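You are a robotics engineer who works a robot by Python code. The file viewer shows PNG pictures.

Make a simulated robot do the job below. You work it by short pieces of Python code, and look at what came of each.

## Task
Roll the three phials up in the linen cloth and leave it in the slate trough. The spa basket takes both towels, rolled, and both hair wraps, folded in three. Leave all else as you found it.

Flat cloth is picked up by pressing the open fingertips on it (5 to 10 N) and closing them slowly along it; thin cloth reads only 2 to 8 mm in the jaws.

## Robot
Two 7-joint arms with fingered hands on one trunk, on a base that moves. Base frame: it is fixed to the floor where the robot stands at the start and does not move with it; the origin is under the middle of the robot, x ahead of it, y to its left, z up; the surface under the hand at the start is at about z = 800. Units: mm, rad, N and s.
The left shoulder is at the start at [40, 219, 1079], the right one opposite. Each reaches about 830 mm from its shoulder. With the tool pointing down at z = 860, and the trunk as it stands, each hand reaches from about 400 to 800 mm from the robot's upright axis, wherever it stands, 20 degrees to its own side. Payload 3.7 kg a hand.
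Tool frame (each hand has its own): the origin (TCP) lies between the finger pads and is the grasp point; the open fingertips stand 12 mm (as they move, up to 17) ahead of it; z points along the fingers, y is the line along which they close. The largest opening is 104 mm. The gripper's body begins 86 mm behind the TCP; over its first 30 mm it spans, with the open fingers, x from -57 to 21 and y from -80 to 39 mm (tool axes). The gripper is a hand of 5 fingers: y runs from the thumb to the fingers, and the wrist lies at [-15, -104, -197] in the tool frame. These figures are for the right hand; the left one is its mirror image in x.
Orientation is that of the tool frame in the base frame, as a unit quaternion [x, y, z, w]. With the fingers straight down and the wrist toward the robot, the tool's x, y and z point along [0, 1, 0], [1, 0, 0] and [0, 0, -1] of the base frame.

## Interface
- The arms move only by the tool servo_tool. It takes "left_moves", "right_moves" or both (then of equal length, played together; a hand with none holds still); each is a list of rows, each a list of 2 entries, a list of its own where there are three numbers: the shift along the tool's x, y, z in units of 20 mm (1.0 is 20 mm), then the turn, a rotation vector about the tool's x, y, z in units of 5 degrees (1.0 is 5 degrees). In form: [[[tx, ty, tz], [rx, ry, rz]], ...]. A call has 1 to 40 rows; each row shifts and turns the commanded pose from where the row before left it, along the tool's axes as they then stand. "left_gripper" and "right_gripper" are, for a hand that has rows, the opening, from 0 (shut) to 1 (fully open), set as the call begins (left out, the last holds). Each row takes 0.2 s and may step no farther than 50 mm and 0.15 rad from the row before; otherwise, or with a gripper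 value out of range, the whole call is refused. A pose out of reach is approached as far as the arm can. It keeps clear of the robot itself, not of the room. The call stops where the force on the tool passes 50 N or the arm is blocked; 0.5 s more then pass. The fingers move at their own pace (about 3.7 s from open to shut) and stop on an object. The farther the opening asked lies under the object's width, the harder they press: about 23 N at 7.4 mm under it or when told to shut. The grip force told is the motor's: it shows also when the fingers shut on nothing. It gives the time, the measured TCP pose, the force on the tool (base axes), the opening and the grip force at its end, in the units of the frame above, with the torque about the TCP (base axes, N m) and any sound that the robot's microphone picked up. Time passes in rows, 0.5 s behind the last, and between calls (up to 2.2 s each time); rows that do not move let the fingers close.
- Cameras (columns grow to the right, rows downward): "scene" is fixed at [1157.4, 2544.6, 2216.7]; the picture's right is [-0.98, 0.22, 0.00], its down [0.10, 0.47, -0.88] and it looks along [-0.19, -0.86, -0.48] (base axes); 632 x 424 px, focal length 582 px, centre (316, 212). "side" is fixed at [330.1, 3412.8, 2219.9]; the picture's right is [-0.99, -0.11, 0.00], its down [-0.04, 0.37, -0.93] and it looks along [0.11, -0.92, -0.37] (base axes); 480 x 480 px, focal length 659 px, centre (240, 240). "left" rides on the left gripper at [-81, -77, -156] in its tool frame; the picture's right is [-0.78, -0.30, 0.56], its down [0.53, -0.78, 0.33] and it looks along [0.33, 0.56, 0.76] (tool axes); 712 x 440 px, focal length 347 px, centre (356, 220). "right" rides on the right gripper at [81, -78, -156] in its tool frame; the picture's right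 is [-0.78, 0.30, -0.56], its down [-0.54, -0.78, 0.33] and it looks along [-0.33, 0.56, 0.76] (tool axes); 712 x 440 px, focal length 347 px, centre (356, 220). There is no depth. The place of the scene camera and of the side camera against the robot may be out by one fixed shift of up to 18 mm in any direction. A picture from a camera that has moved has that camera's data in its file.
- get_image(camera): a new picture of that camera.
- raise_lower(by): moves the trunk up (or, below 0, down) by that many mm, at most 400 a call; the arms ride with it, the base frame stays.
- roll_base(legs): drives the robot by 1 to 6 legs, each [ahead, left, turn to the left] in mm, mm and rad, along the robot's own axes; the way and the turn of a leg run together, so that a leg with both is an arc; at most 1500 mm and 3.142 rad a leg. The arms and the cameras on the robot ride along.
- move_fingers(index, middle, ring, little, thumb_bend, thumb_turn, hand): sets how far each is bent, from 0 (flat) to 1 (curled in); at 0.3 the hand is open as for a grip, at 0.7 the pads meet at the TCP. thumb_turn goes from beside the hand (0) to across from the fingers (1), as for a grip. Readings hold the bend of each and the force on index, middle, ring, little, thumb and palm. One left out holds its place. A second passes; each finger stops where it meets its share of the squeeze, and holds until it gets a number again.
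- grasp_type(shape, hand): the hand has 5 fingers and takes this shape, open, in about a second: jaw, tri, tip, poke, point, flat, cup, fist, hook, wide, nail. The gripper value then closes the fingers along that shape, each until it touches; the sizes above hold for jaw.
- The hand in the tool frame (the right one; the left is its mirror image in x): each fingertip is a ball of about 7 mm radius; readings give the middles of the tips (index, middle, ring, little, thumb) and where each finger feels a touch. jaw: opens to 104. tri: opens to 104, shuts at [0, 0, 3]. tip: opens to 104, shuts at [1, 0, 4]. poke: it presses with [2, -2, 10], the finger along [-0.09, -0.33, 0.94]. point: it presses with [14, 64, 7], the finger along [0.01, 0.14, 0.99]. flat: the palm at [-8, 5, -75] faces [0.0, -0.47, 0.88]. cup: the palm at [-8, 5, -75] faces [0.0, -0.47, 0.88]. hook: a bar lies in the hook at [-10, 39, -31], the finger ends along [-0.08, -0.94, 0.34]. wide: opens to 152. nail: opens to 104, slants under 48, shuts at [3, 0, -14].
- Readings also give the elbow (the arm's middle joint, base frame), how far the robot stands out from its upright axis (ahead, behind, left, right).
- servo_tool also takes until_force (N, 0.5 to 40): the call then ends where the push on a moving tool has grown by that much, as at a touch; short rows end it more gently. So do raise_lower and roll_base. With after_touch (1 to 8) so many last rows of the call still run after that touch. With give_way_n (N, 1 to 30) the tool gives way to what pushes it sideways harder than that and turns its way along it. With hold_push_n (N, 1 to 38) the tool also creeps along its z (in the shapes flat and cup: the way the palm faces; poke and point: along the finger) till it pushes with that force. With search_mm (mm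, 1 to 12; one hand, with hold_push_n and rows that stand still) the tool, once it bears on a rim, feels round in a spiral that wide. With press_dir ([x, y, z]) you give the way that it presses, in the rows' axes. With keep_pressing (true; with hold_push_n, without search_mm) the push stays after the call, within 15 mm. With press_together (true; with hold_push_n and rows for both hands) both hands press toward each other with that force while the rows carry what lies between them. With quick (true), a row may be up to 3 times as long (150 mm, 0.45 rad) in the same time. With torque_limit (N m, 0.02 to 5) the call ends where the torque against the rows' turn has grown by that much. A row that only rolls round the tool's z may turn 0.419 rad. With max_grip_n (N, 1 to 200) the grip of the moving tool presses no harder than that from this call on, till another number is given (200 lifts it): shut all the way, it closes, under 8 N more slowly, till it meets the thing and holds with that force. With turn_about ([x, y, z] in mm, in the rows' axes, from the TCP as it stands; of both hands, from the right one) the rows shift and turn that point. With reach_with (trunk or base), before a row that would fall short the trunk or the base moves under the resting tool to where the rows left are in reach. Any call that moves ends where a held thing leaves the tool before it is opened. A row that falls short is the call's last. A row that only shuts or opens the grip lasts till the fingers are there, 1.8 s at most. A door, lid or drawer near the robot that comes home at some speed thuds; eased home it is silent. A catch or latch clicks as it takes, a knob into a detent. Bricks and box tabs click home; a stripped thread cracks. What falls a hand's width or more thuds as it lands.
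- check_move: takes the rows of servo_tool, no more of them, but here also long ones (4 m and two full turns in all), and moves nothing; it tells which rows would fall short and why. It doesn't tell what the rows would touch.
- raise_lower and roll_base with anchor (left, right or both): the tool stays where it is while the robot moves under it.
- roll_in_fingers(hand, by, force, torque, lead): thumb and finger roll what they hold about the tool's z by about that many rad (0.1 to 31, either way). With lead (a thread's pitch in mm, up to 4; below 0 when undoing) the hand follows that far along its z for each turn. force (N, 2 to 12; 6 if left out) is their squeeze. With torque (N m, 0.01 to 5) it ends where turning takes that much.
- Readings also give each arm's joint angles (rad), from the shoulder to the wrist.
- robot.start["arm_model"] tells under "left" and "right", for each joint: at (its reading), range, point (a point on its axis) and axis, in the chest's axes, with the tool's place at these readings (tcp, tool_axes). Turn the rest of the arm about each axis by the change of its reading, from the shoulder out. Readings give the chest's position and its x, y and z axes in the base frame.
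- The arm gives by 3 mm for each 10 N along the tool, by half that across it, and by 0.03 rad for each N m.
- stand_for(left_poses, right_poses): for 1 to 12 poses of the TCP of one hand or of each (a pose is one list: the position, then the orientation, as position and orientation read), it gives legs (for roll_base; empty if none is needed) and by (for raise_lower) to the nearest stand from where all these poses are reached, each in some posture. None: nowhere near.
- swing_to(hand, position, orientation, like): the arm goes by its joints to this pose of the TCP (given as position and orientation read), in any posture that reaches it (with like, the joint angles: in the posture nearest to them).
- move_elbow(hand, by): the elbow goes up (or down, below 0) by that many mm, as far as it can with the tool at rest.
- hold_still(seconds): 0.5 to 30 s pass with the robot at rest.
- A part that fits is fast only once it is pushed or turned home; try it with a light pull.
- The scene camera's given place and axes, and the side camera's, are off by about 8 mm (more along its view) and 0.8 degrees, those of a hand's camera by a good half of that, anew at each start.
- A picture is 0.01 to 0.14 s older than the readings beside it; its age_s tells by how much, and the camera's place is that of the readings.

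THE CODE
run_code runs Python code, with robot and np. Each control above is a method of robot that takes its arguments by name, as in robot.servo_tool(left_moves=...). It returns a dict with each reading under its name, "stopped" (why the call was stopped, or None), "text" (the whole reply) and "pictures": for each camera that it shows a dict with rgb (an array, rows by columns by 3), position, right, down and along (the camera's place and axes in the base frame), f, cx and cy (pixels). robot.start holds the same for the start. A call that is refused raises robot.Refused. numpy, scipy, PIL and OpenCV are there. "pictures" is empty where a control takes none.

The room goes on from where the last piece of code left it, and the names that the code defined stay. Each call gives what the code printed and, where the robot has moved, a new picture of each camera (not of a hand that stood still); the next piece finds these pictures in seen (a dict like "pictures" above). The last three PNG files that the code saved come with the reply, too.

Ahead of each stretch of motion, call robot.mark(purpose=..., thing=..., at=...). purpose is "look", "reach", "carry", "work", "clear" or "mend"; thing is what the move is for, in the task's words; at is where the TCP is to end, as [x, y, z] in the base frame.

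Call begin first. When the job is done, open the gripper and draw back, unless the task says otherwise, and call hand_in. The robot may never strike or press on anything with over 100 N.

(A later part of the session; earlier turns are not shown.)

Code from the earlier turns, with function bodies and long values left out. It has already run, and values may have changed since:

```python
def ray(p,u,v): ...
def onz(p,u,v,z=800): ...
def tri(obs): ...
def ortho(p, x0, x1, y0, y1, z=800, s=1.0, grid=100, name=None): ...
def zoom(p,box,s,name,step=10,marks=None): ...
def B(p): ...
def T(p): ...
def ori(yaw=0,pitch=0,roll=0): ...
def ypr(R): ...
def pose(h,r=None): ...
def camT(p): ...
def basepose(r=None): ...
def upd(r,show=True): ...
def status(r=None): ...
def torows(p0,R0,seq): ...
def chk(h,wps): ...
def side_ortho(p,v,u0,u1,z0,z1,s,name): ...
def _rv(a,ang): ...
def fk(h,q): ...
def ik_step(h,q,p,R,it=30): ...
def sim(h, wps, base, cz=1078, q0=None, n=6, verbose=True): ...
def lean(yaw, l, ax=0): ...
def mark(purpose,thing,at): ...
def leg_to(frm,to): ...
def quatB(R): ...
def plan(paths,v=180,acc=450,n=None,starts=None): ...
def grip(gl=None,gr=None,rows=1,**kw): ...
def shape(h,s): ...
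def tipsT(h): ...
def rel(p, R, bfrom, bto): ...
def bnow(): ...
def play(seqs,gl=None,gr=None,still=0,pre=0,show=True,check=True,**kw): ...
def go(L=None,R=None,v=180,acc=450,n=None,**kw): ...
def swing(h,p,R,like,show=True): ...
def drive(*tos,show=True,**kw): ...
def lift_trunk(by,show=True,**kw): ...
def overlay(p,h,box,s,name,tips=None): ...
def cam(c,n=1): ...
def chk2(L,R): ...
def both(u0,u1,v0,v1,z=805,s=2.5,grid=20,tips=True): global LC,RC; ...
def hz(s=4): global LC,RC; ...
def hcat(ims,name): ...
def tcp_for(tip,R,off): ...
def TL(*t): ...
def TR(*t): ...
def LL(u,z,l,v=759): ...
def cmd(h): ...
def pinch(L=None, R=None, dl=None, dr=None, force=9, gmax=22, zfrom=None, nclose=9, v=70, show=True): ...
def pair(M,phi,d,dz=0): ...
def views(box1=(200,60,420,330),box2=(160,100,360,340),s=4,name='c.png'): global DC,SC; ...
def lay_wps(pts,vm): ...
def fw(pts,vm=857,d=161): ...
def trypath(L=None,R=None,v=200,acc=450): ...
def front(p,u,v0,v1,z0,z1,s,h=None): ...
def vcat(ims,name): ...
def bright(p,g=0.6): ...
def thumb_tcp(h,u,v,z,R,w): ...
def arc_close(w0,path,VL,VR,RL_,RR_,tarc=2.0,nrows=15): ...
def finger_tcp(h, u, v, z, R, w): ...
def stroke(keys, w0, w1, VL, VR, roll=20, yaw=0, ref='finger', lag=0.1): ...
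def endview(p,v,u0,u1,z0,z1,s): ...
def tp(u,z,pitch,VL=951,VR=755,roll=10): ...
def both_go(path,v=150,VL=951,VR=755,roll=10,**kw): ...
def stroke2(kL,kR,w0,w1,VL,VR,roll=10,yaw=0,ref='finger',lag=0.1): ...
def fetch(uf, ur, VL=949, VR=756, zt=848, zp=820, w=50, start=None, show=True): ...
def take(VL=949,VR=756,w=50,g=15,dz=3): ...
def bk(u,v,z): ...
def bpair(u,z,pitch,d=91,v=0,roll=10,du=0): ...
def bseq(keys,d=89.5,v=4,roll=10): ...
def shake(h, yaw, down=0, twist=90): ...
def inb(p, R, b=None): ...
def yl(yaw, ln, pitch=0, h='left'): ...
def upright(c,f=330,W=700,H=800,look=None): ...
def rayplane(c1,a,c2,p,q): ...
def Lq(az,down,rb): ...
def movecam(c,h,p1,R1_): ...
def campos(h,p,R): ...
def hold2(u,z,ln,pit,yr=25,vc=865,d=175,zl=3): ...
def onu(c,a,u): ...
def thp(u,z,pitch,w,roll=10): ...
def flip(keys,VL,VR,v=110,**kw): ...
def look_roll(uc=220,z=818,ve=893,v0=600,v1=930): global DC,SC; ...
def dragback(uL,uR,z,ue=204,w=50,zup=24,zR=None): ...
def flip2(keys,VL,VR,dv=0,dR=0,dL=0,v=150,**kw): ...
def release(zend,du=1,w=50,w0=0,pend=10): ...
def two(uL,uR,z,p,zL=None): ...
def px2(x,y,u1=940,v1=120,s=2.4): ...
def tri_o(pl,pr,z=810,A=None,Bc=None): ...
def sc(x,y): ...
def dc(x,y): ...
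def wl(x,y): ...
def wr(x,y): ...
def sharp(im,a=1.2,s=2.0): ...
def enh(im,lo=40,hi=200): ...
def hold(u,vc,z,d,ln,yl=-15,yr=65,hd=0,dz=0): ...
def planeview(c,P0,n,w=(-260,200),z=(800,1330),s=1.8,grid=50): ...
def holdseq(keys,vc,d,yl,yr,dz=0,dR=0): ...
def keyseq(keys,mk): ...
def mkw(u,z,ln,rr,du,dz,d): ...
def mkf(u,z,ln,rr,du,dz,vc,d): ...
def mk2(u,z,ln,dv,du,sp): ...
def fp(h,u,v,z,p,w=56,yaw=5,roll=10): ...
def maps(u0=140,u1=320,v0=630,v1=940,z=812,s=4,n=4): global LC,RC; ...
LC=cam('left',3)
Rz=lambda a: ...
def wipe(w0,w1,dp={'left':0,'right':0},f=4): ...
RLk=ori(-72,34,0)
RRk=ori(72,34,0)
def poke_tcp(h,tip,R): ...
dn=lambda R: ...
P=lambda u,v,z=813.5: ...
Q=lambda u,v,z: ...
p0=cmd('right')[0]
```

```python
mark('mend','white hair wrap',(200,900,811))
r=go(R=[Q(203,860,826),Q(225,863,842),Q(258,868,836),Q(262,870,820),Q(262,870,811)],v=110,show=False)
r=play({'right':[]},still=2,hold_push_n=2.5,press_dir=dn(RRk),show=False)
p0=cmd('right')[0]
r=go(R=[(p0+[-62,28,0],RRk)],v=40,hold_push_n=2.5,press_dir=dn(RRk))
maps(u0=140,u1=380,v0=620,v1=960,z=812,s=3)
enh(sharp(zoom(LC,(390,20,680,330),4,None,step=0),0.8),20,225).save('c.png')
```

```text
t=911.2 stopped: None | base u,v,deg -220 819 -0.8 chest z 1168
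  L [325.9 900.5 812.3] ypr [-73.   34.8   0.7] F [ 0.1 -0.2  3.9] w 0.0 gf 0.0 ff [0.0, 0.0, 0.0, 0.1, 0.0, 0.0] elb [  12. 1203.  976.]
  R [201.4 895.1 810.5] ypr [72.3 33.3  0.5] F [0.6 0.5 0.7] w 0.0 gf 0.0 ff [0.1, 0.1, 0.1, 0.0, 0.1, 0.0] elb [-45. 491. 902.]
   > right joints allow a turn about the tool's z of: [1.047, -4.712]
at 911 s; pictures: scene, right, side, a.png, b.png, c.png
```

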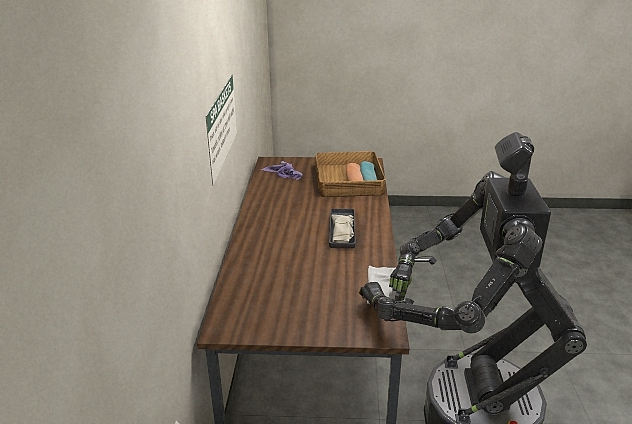

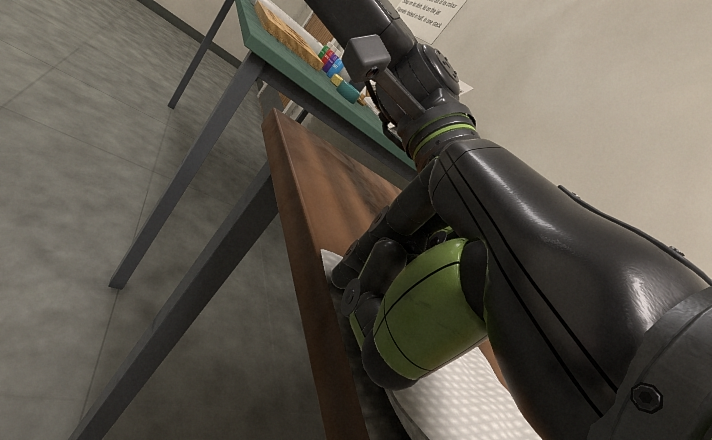

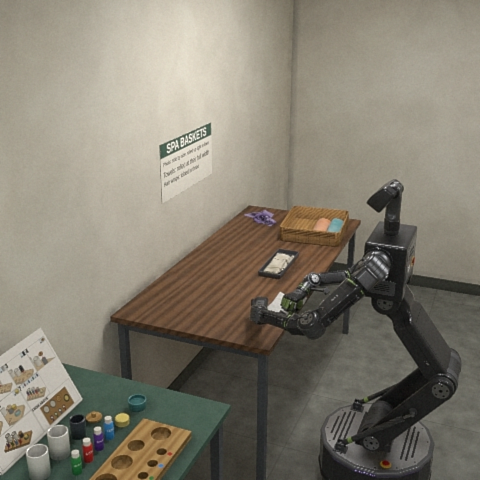

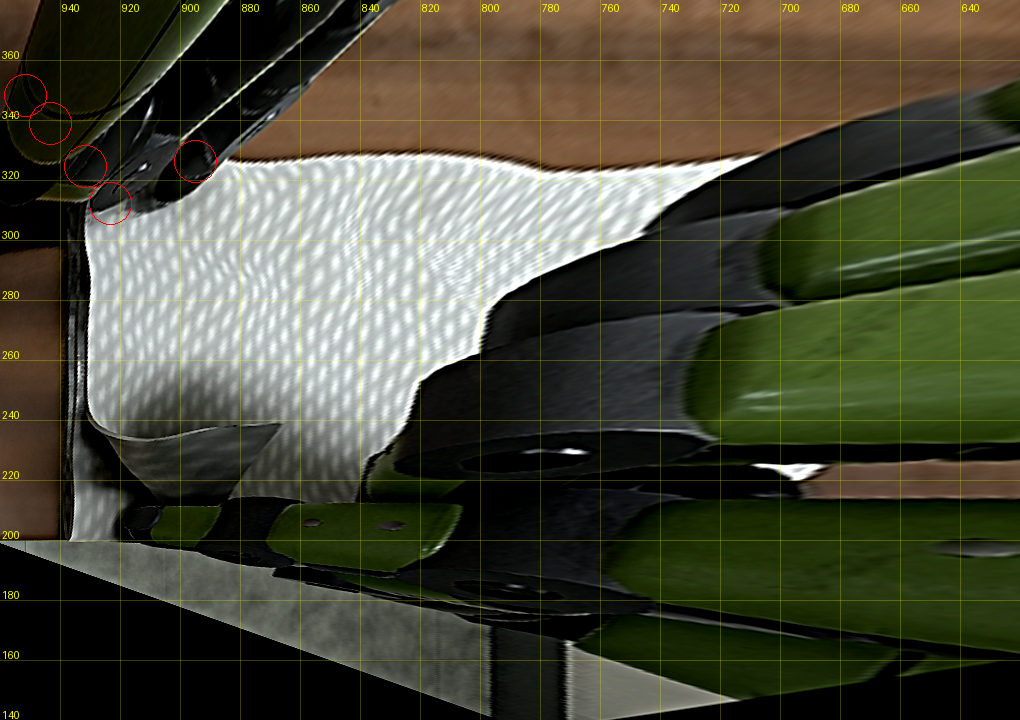

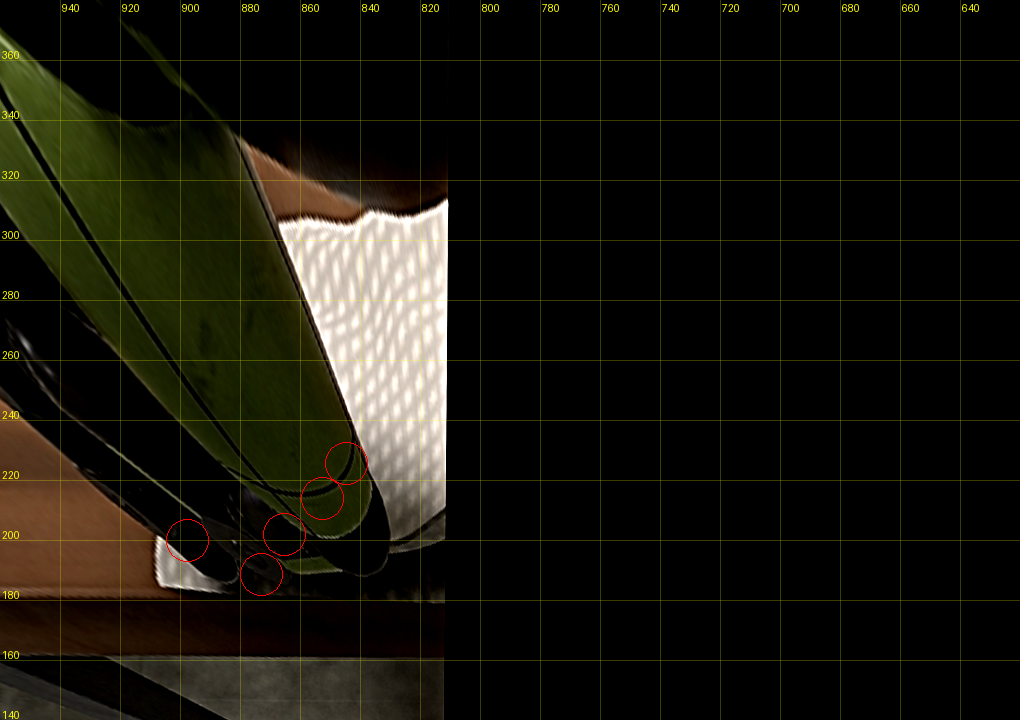

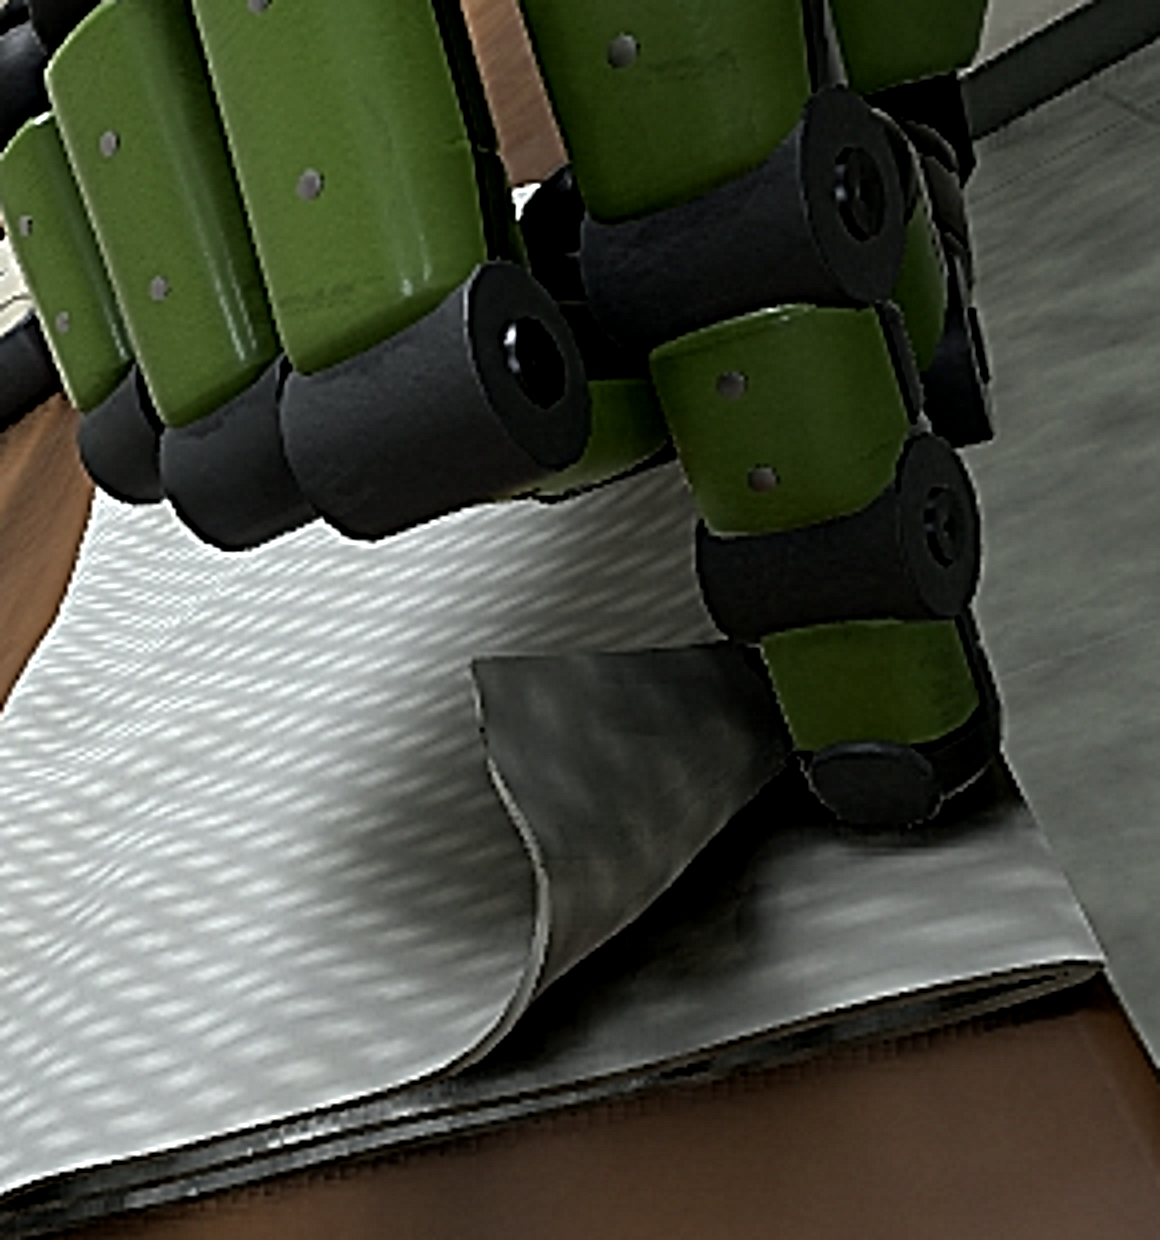

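```python
mark('mend','white hair wrap',(192,895,813))
r=go(R=[Q(196,893,828),Q(205,885,850),Q(240,874,850),Q(254,872,830),Q(252,874,814),Q(225,884,811.5),Q(196,893,811)],v=90)
maps(u0=140,u1=380,v0=620,v1=960,z=812,s=3)
enh(sharp(zoom(LC,(390,20,680,330),4,None,step=0),0.8),20,225).save('c.png')
```

```text
t=914.3 stopped: None | base u,v,deg -220 819 -0.8 chest z 1168
  L [326.1 900.3 812.1] ypr [-72.8  34.9   0.7] F [ 0.8 -0.9  4.5] w 0.0 gf 0.1 ff [0.1, 0.0, 0.0, 0.1, 0.0, 0.0] elb [  12. 1202.  976.]
  R [198.3 890.8 814. ] ypr [72.2 33.3  0.4] F [0.7 0.6 0.5] w 0.0 gf 0.0 ff [0.1, 0.1, 0.0, 0.1, 0.0, 0.1] elb [-50. 488. 901.]
   > right joints allow a turn about the tool's z of: [1.047, -4.887]
at 914 s; pictures: scene, right, side, a.png, b.png, c.png
```

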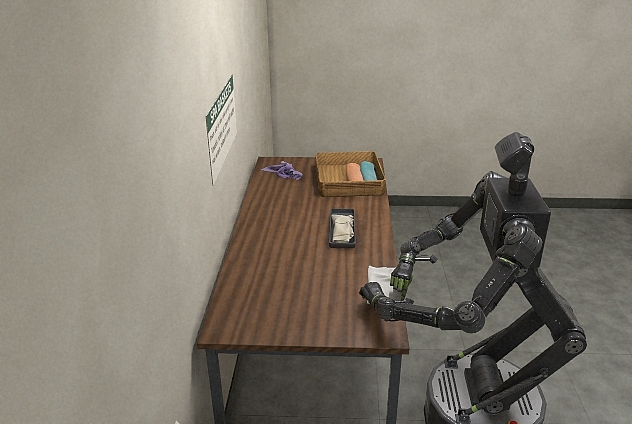

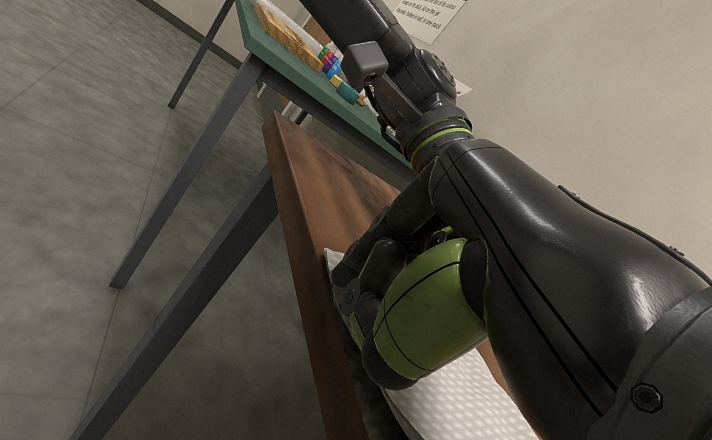

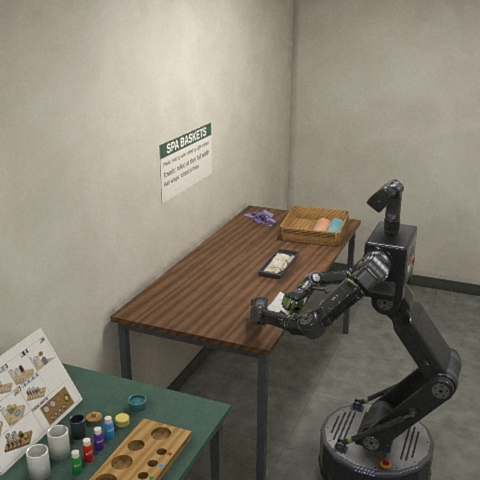

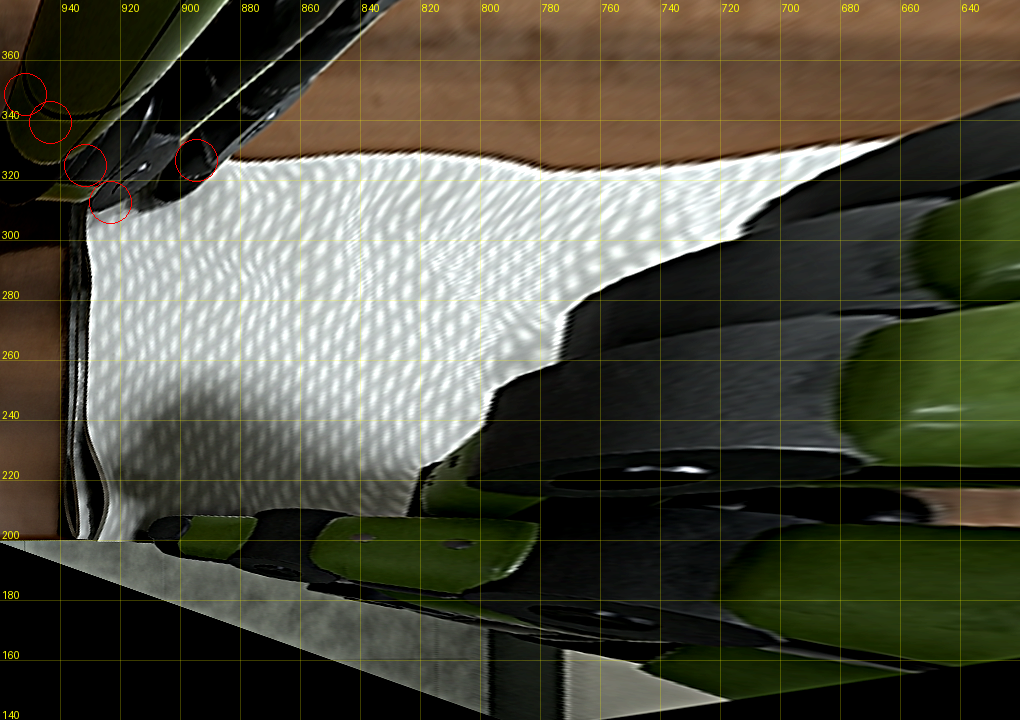

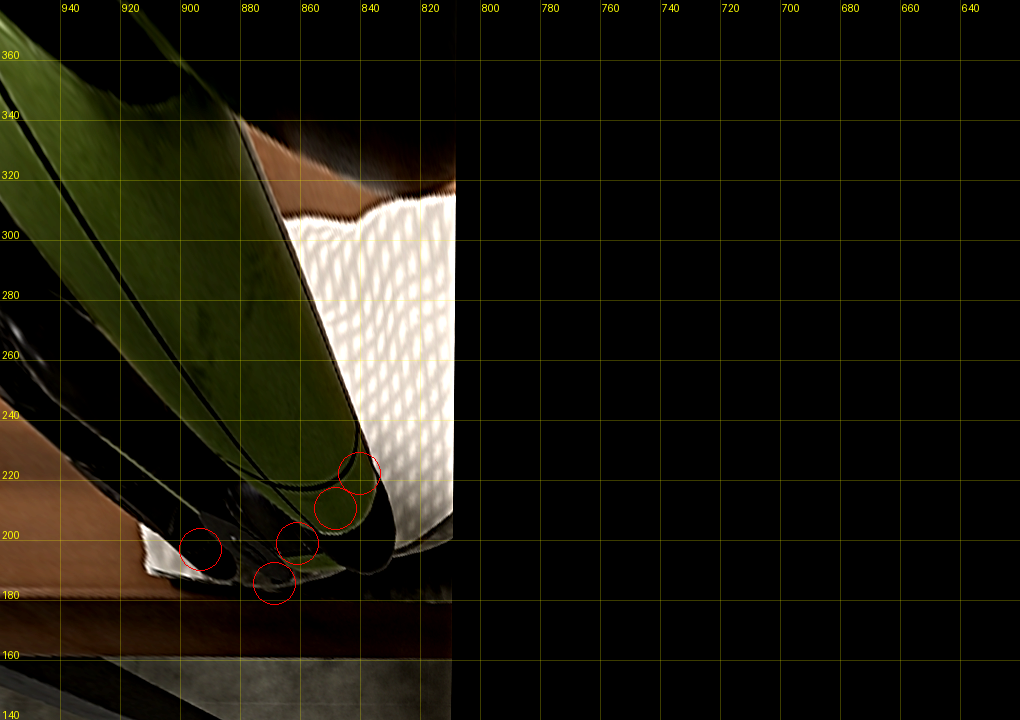

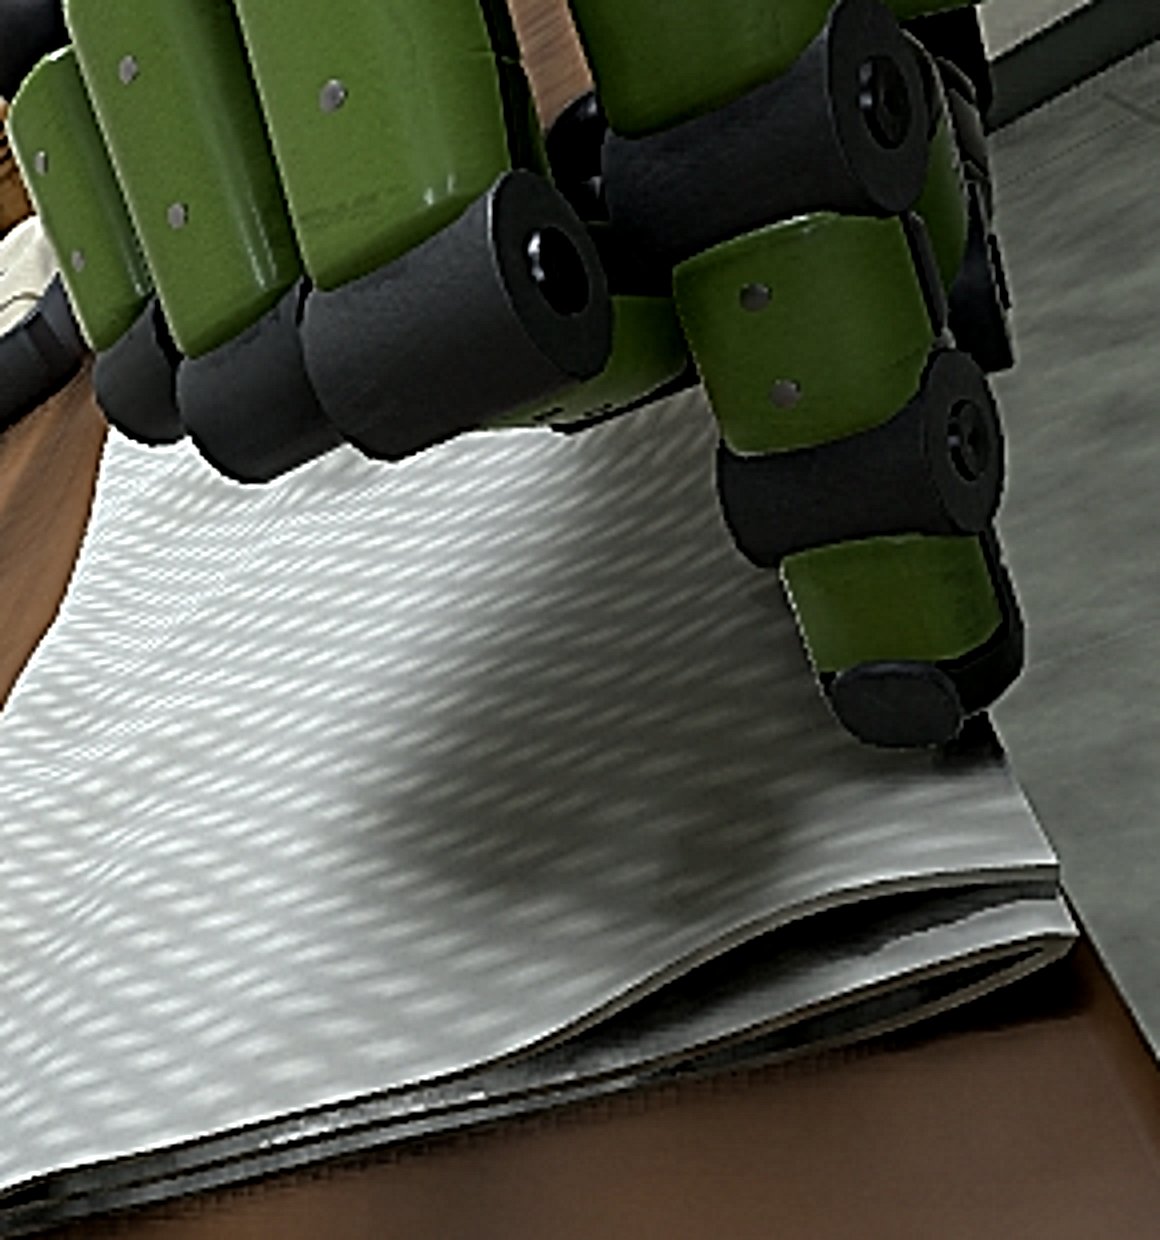

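```python
mark('mend','white hair wrap',(262,735,855))
r=go(R=[Q(197,890,835),Q(220,840,860),Q(260,737,852)],v=160)
maps(u0=140,u1=380,v0=620,v1=960,z=810,s=3)
enh(sharp(zoom(LC,(390,20,680,330),4,None,step=0),0.8),20,225).save('c.png')
```

```text
t=916.9 stopped: None | base u,v,deg -220 819 -0.8 chest z 1168
  L [326.1 899.9 812.3] ypr [-72.9  34.8   0.8] F [ 0.9 -0.7  4.3] w 0.0 gf 0.1 ff [0.0, 0.0, 0.1, 0.1, 0.0, 0.0] elb [  12. 1203.  976.]
  R [263.7 736.3 854.8] ypr [72.2 33.5  0.6] F [0.7 1.  0.3] w 0.0 gf 0.0 ff [0.1, 0.0, 0.0, 0.0, 0.1, 0.1] elb [-46. 420. 942.]
   > right joints allow a turn about the tool's z of: [2.443, -2.443]
at 917 s; pictures: scene, right, side, a.png, b.png, c.png
```

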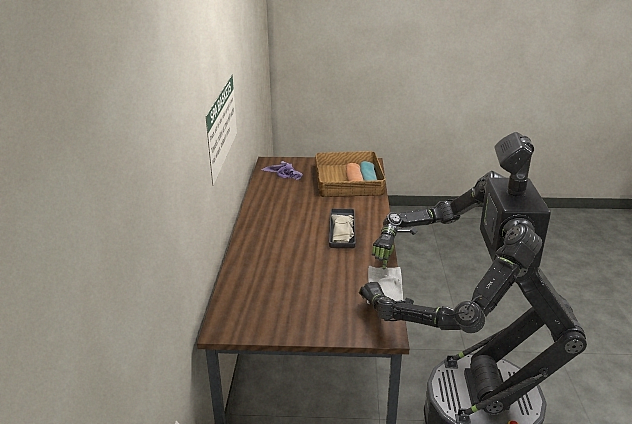

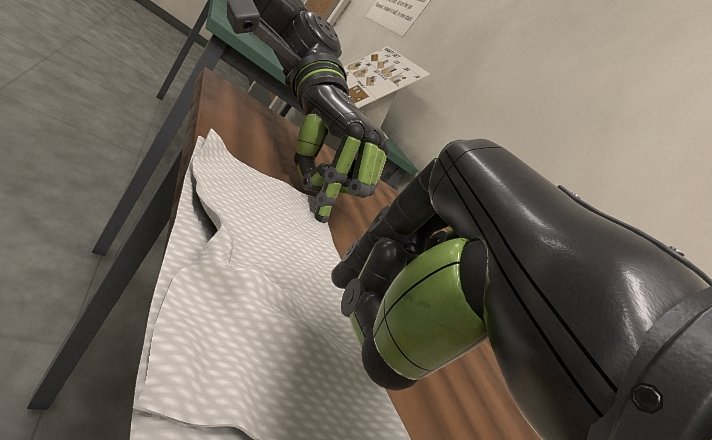

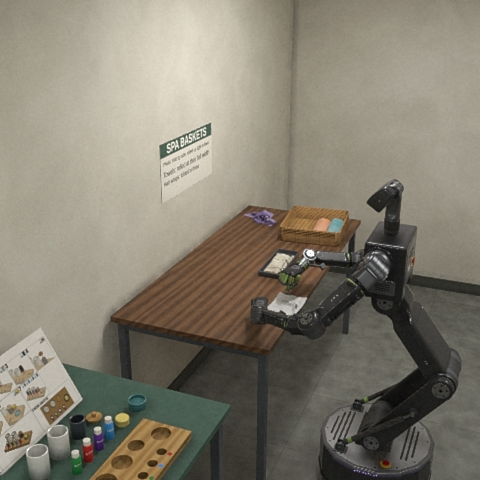

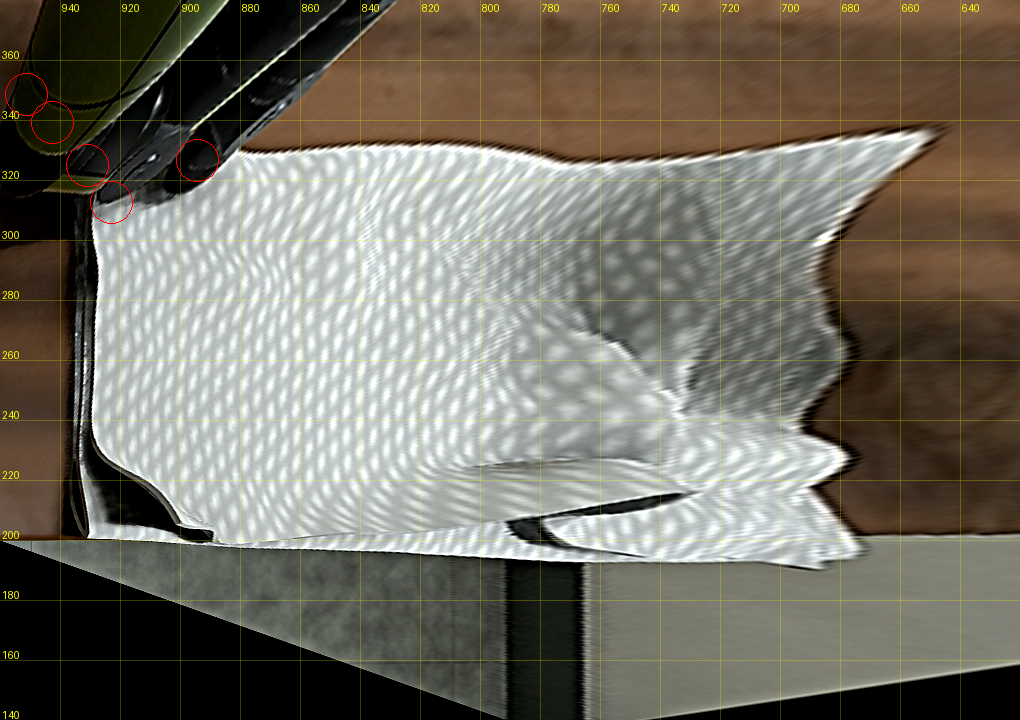

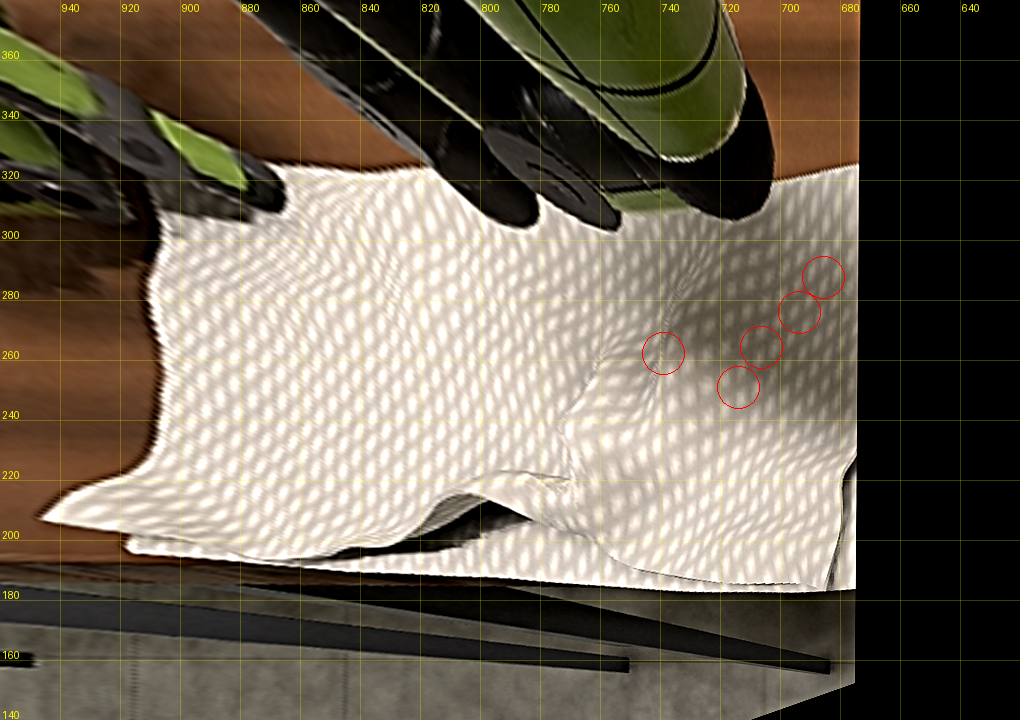

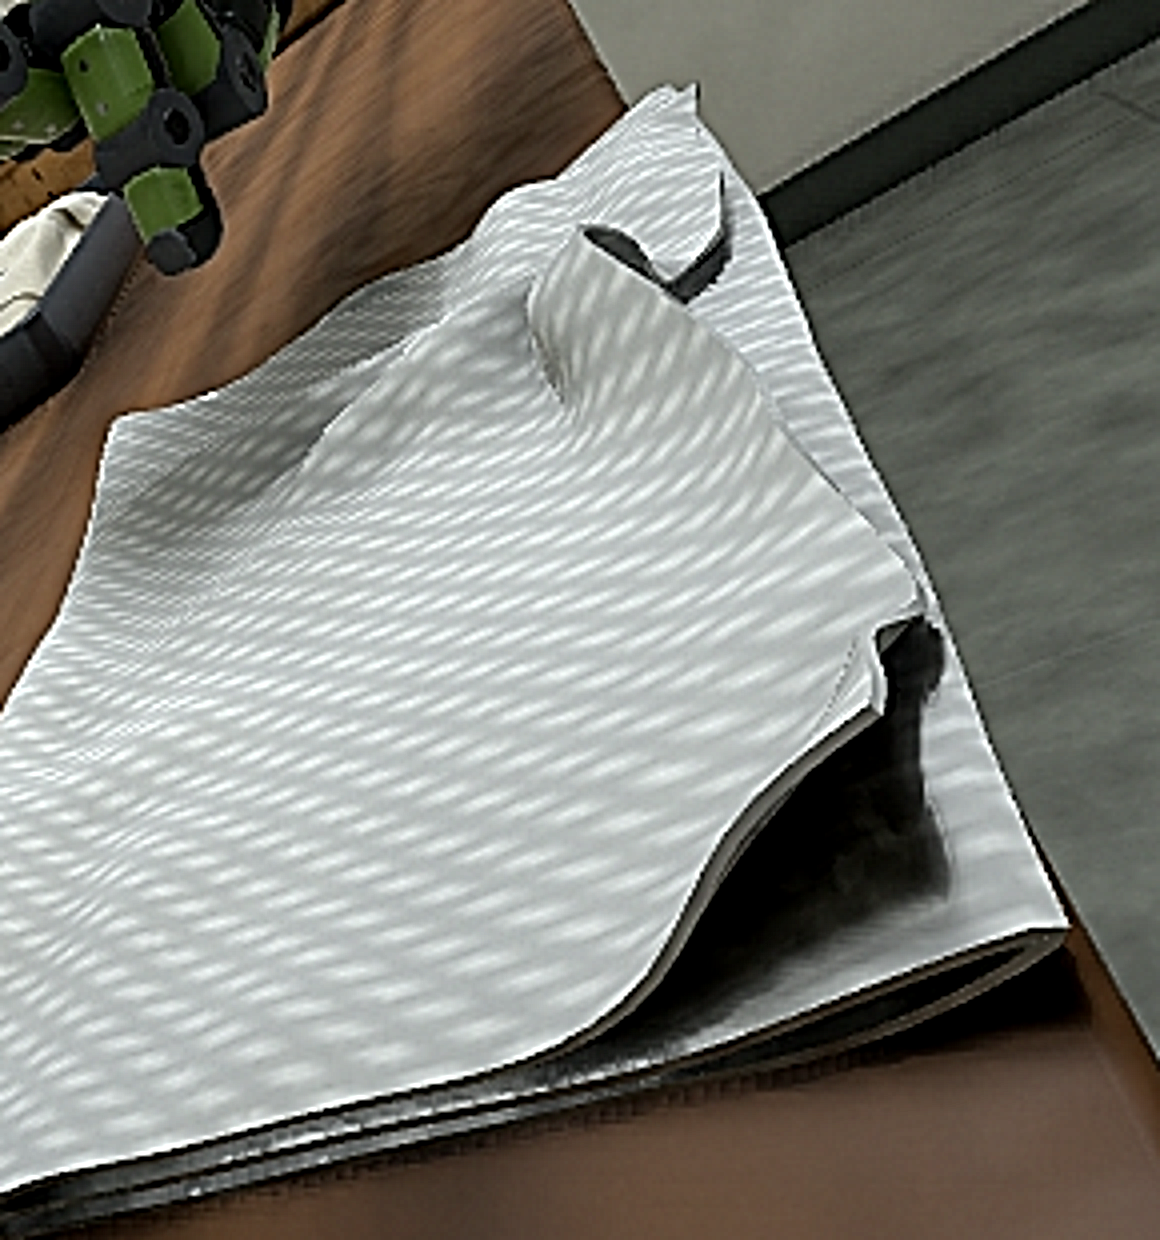

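```python
print(dn(RLk),dn(RRk))
mark('work','white hair wrap',(228,702,811))
r=go(R=[Q(236,722,830),Q(228,720,810)],v=90,show=False)
r=play({'right':[]},still=2,hold_push_n=2,press_dir=dn(RRk),show=False)
p0=cmd('right')[0]
r=go(R=[(p0+[0,-18,0],RRk)],v=35,hold_push_n=2,press_dir=dn(RRk))
maps(u0=140,u1=380,v0=620,v1=960,z=810,s=3)
enh(sharp(zoom(LC,(390,20,680,330),4,None,step=0),0.8),20,225).save('c.png')
```

```text
[-5.551115123125783e-17, -0.5591929034707469, 0.8290375725550416] [5.551115123125783e-17, -0.5591929034707469, 0.8290375725550416]
t=920.1 stopped: None | base u,v,deg -220 819 -0.8 chest z 1168
  L [326.1 900.  812.2] ypr [-72.9  34.8   0.8] F [ 0.8 -0.7  4. ] w 0.0 gf 0.0 ff [0.1, 0.1, 0.0, 0.1, 0.0, 0.1] elb [  12. 1202.  976.]
  R [230.7 699.9 810.1] ypr [72.2 33.5  0.6] F [1.  1.1 1.5] w 0.0 gf 0.2 ff [0.0, 0.1, 0.1, 0.0, 0.0, 0.1] elb [-89. 406. 933.]
   > right joints allow a turn about the tool's z of: [0.524, -2.443]
at 920 s; pictures: scene, right, side, a.png, b.png, c.png
```

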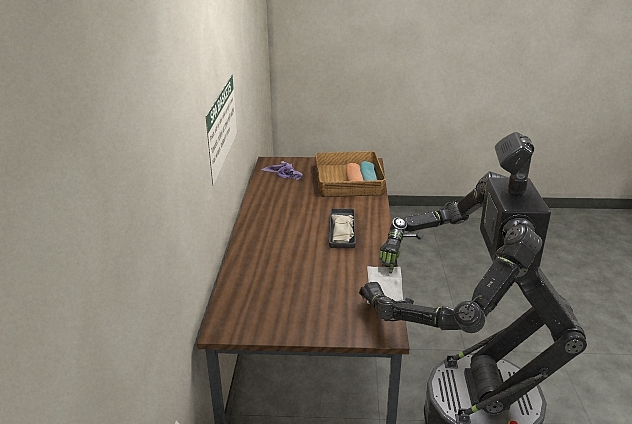

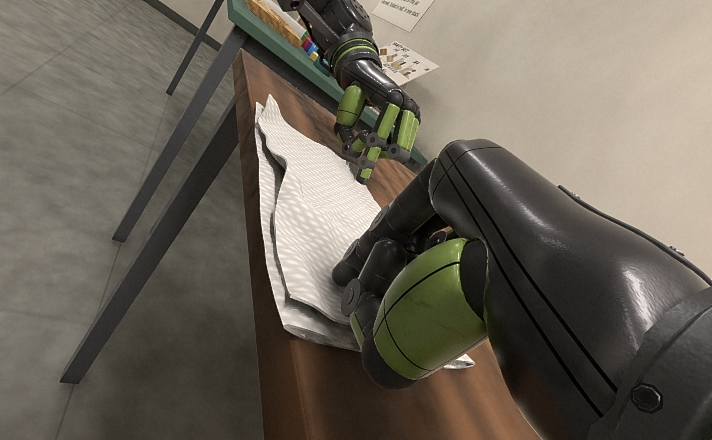

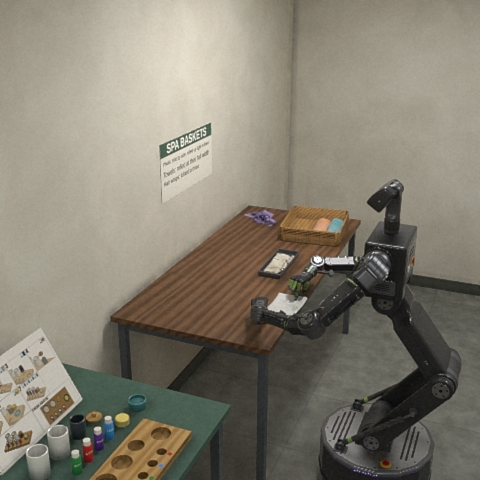

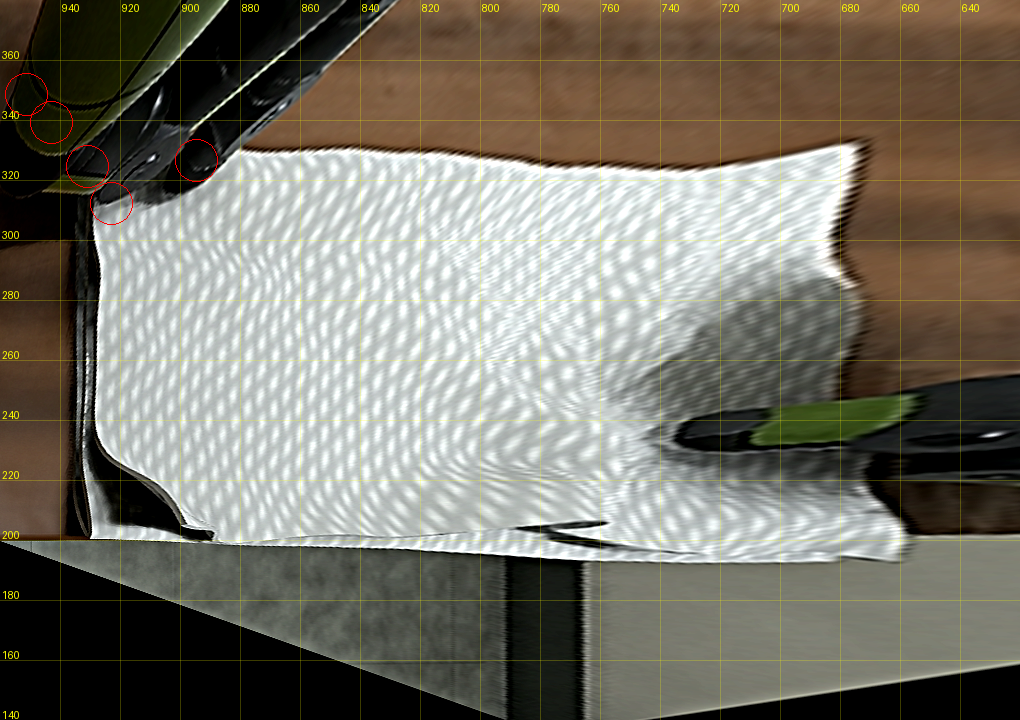

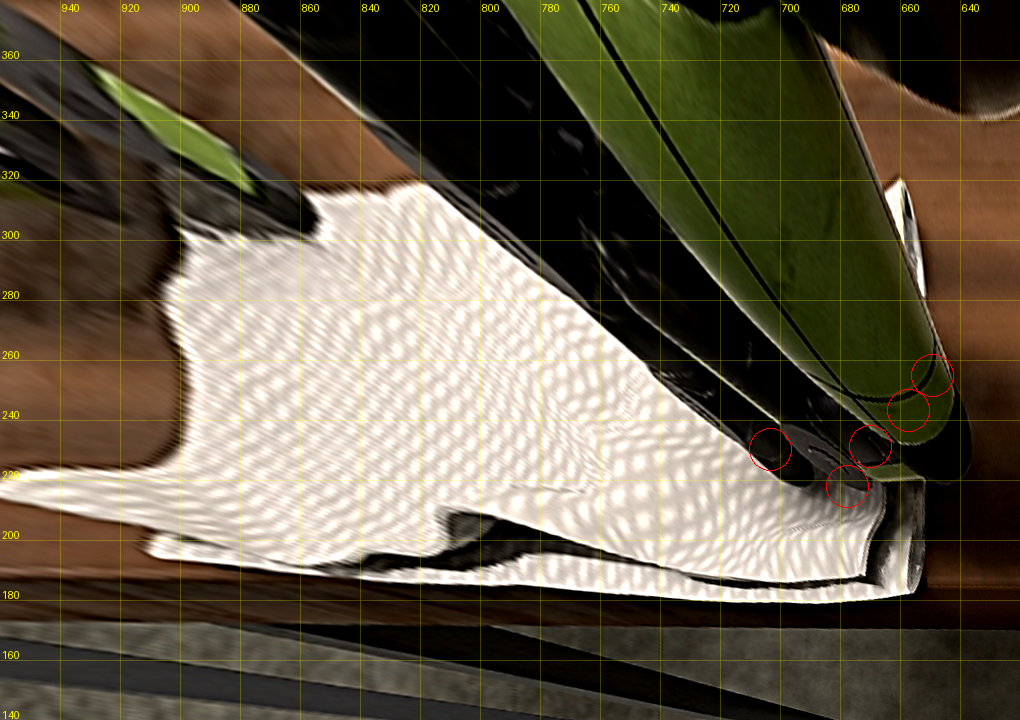

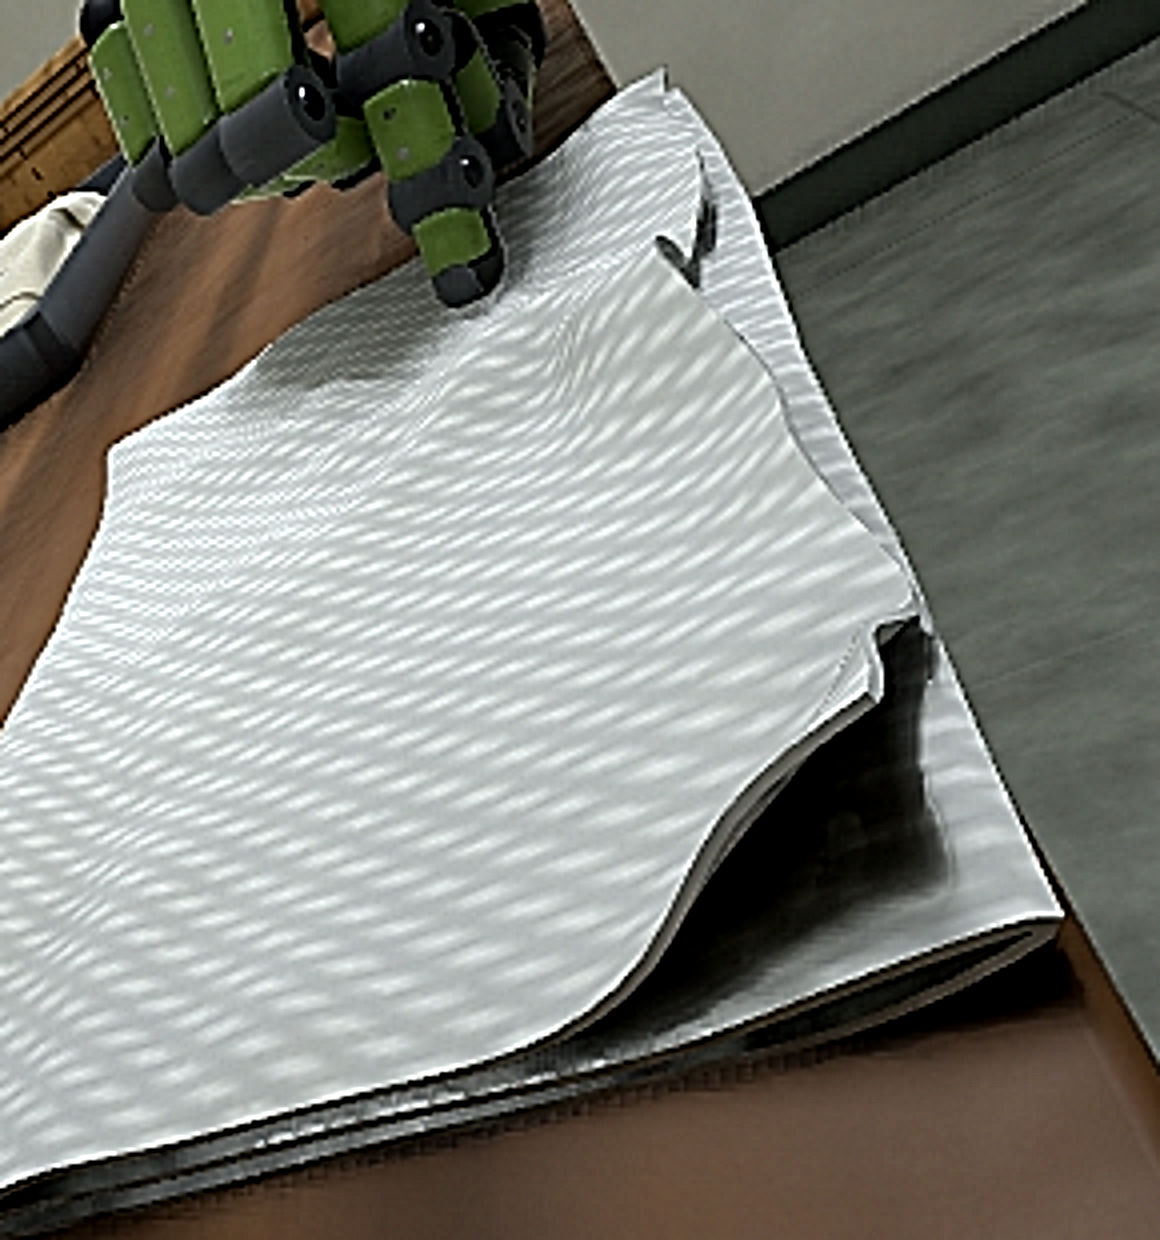

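```python
mark('work','white hair wrap',(206,700,810))
play({'left':[],'right':[]},still=2,hold_push_n=4,press_dir=dn(RRk),show=False)
pl=cmd('left')[0]; pr=cmd('right')[0]
r=go(L=[(pl+[-36,0,0],RLk)],R=[(pr+[-25,0,0],RRk)],v=40,hold_push_n=4,press_dir=dn(RRk))
maps(u0=120,u1=360,v0=620,v1=960,z=808,s=3)
enh(sharp(zoom(LC,(360,20,680,330),4,None,step=0),0.8),20,225).save('c.png')
```

```text
t=922.1 stopped: None | base u,v,deg -220 819 -0.8 chest z 1168
  L [290.8 899.8 811.3] ypr [-73.   34.8   0.8] F [ 2.  -0.5  3.8] w 0.0 gf 0.0 ff [0.0, 0.1, 0.0, 0.1, 0.1, 0.1] elb [ -12. 1224.  973.]
  R [205.8 699.  810.3] ypr [72.2 33.6  0.3] F [1.8 1.1 4.8] w 0.0 gf 0.0 ff [0.1, 0.0, 0.1, 0.0, 0.1, 0.1] elb [-110.  395.  934.]
   > left joints allow a turn about the tool's z of: [2.269, -0.524]
   > right joints allow a turn about the tool's z of: [0.524, -2.618]
at 923 s; pictures: scene, right, left, side, a.png, b.png, c.png
```

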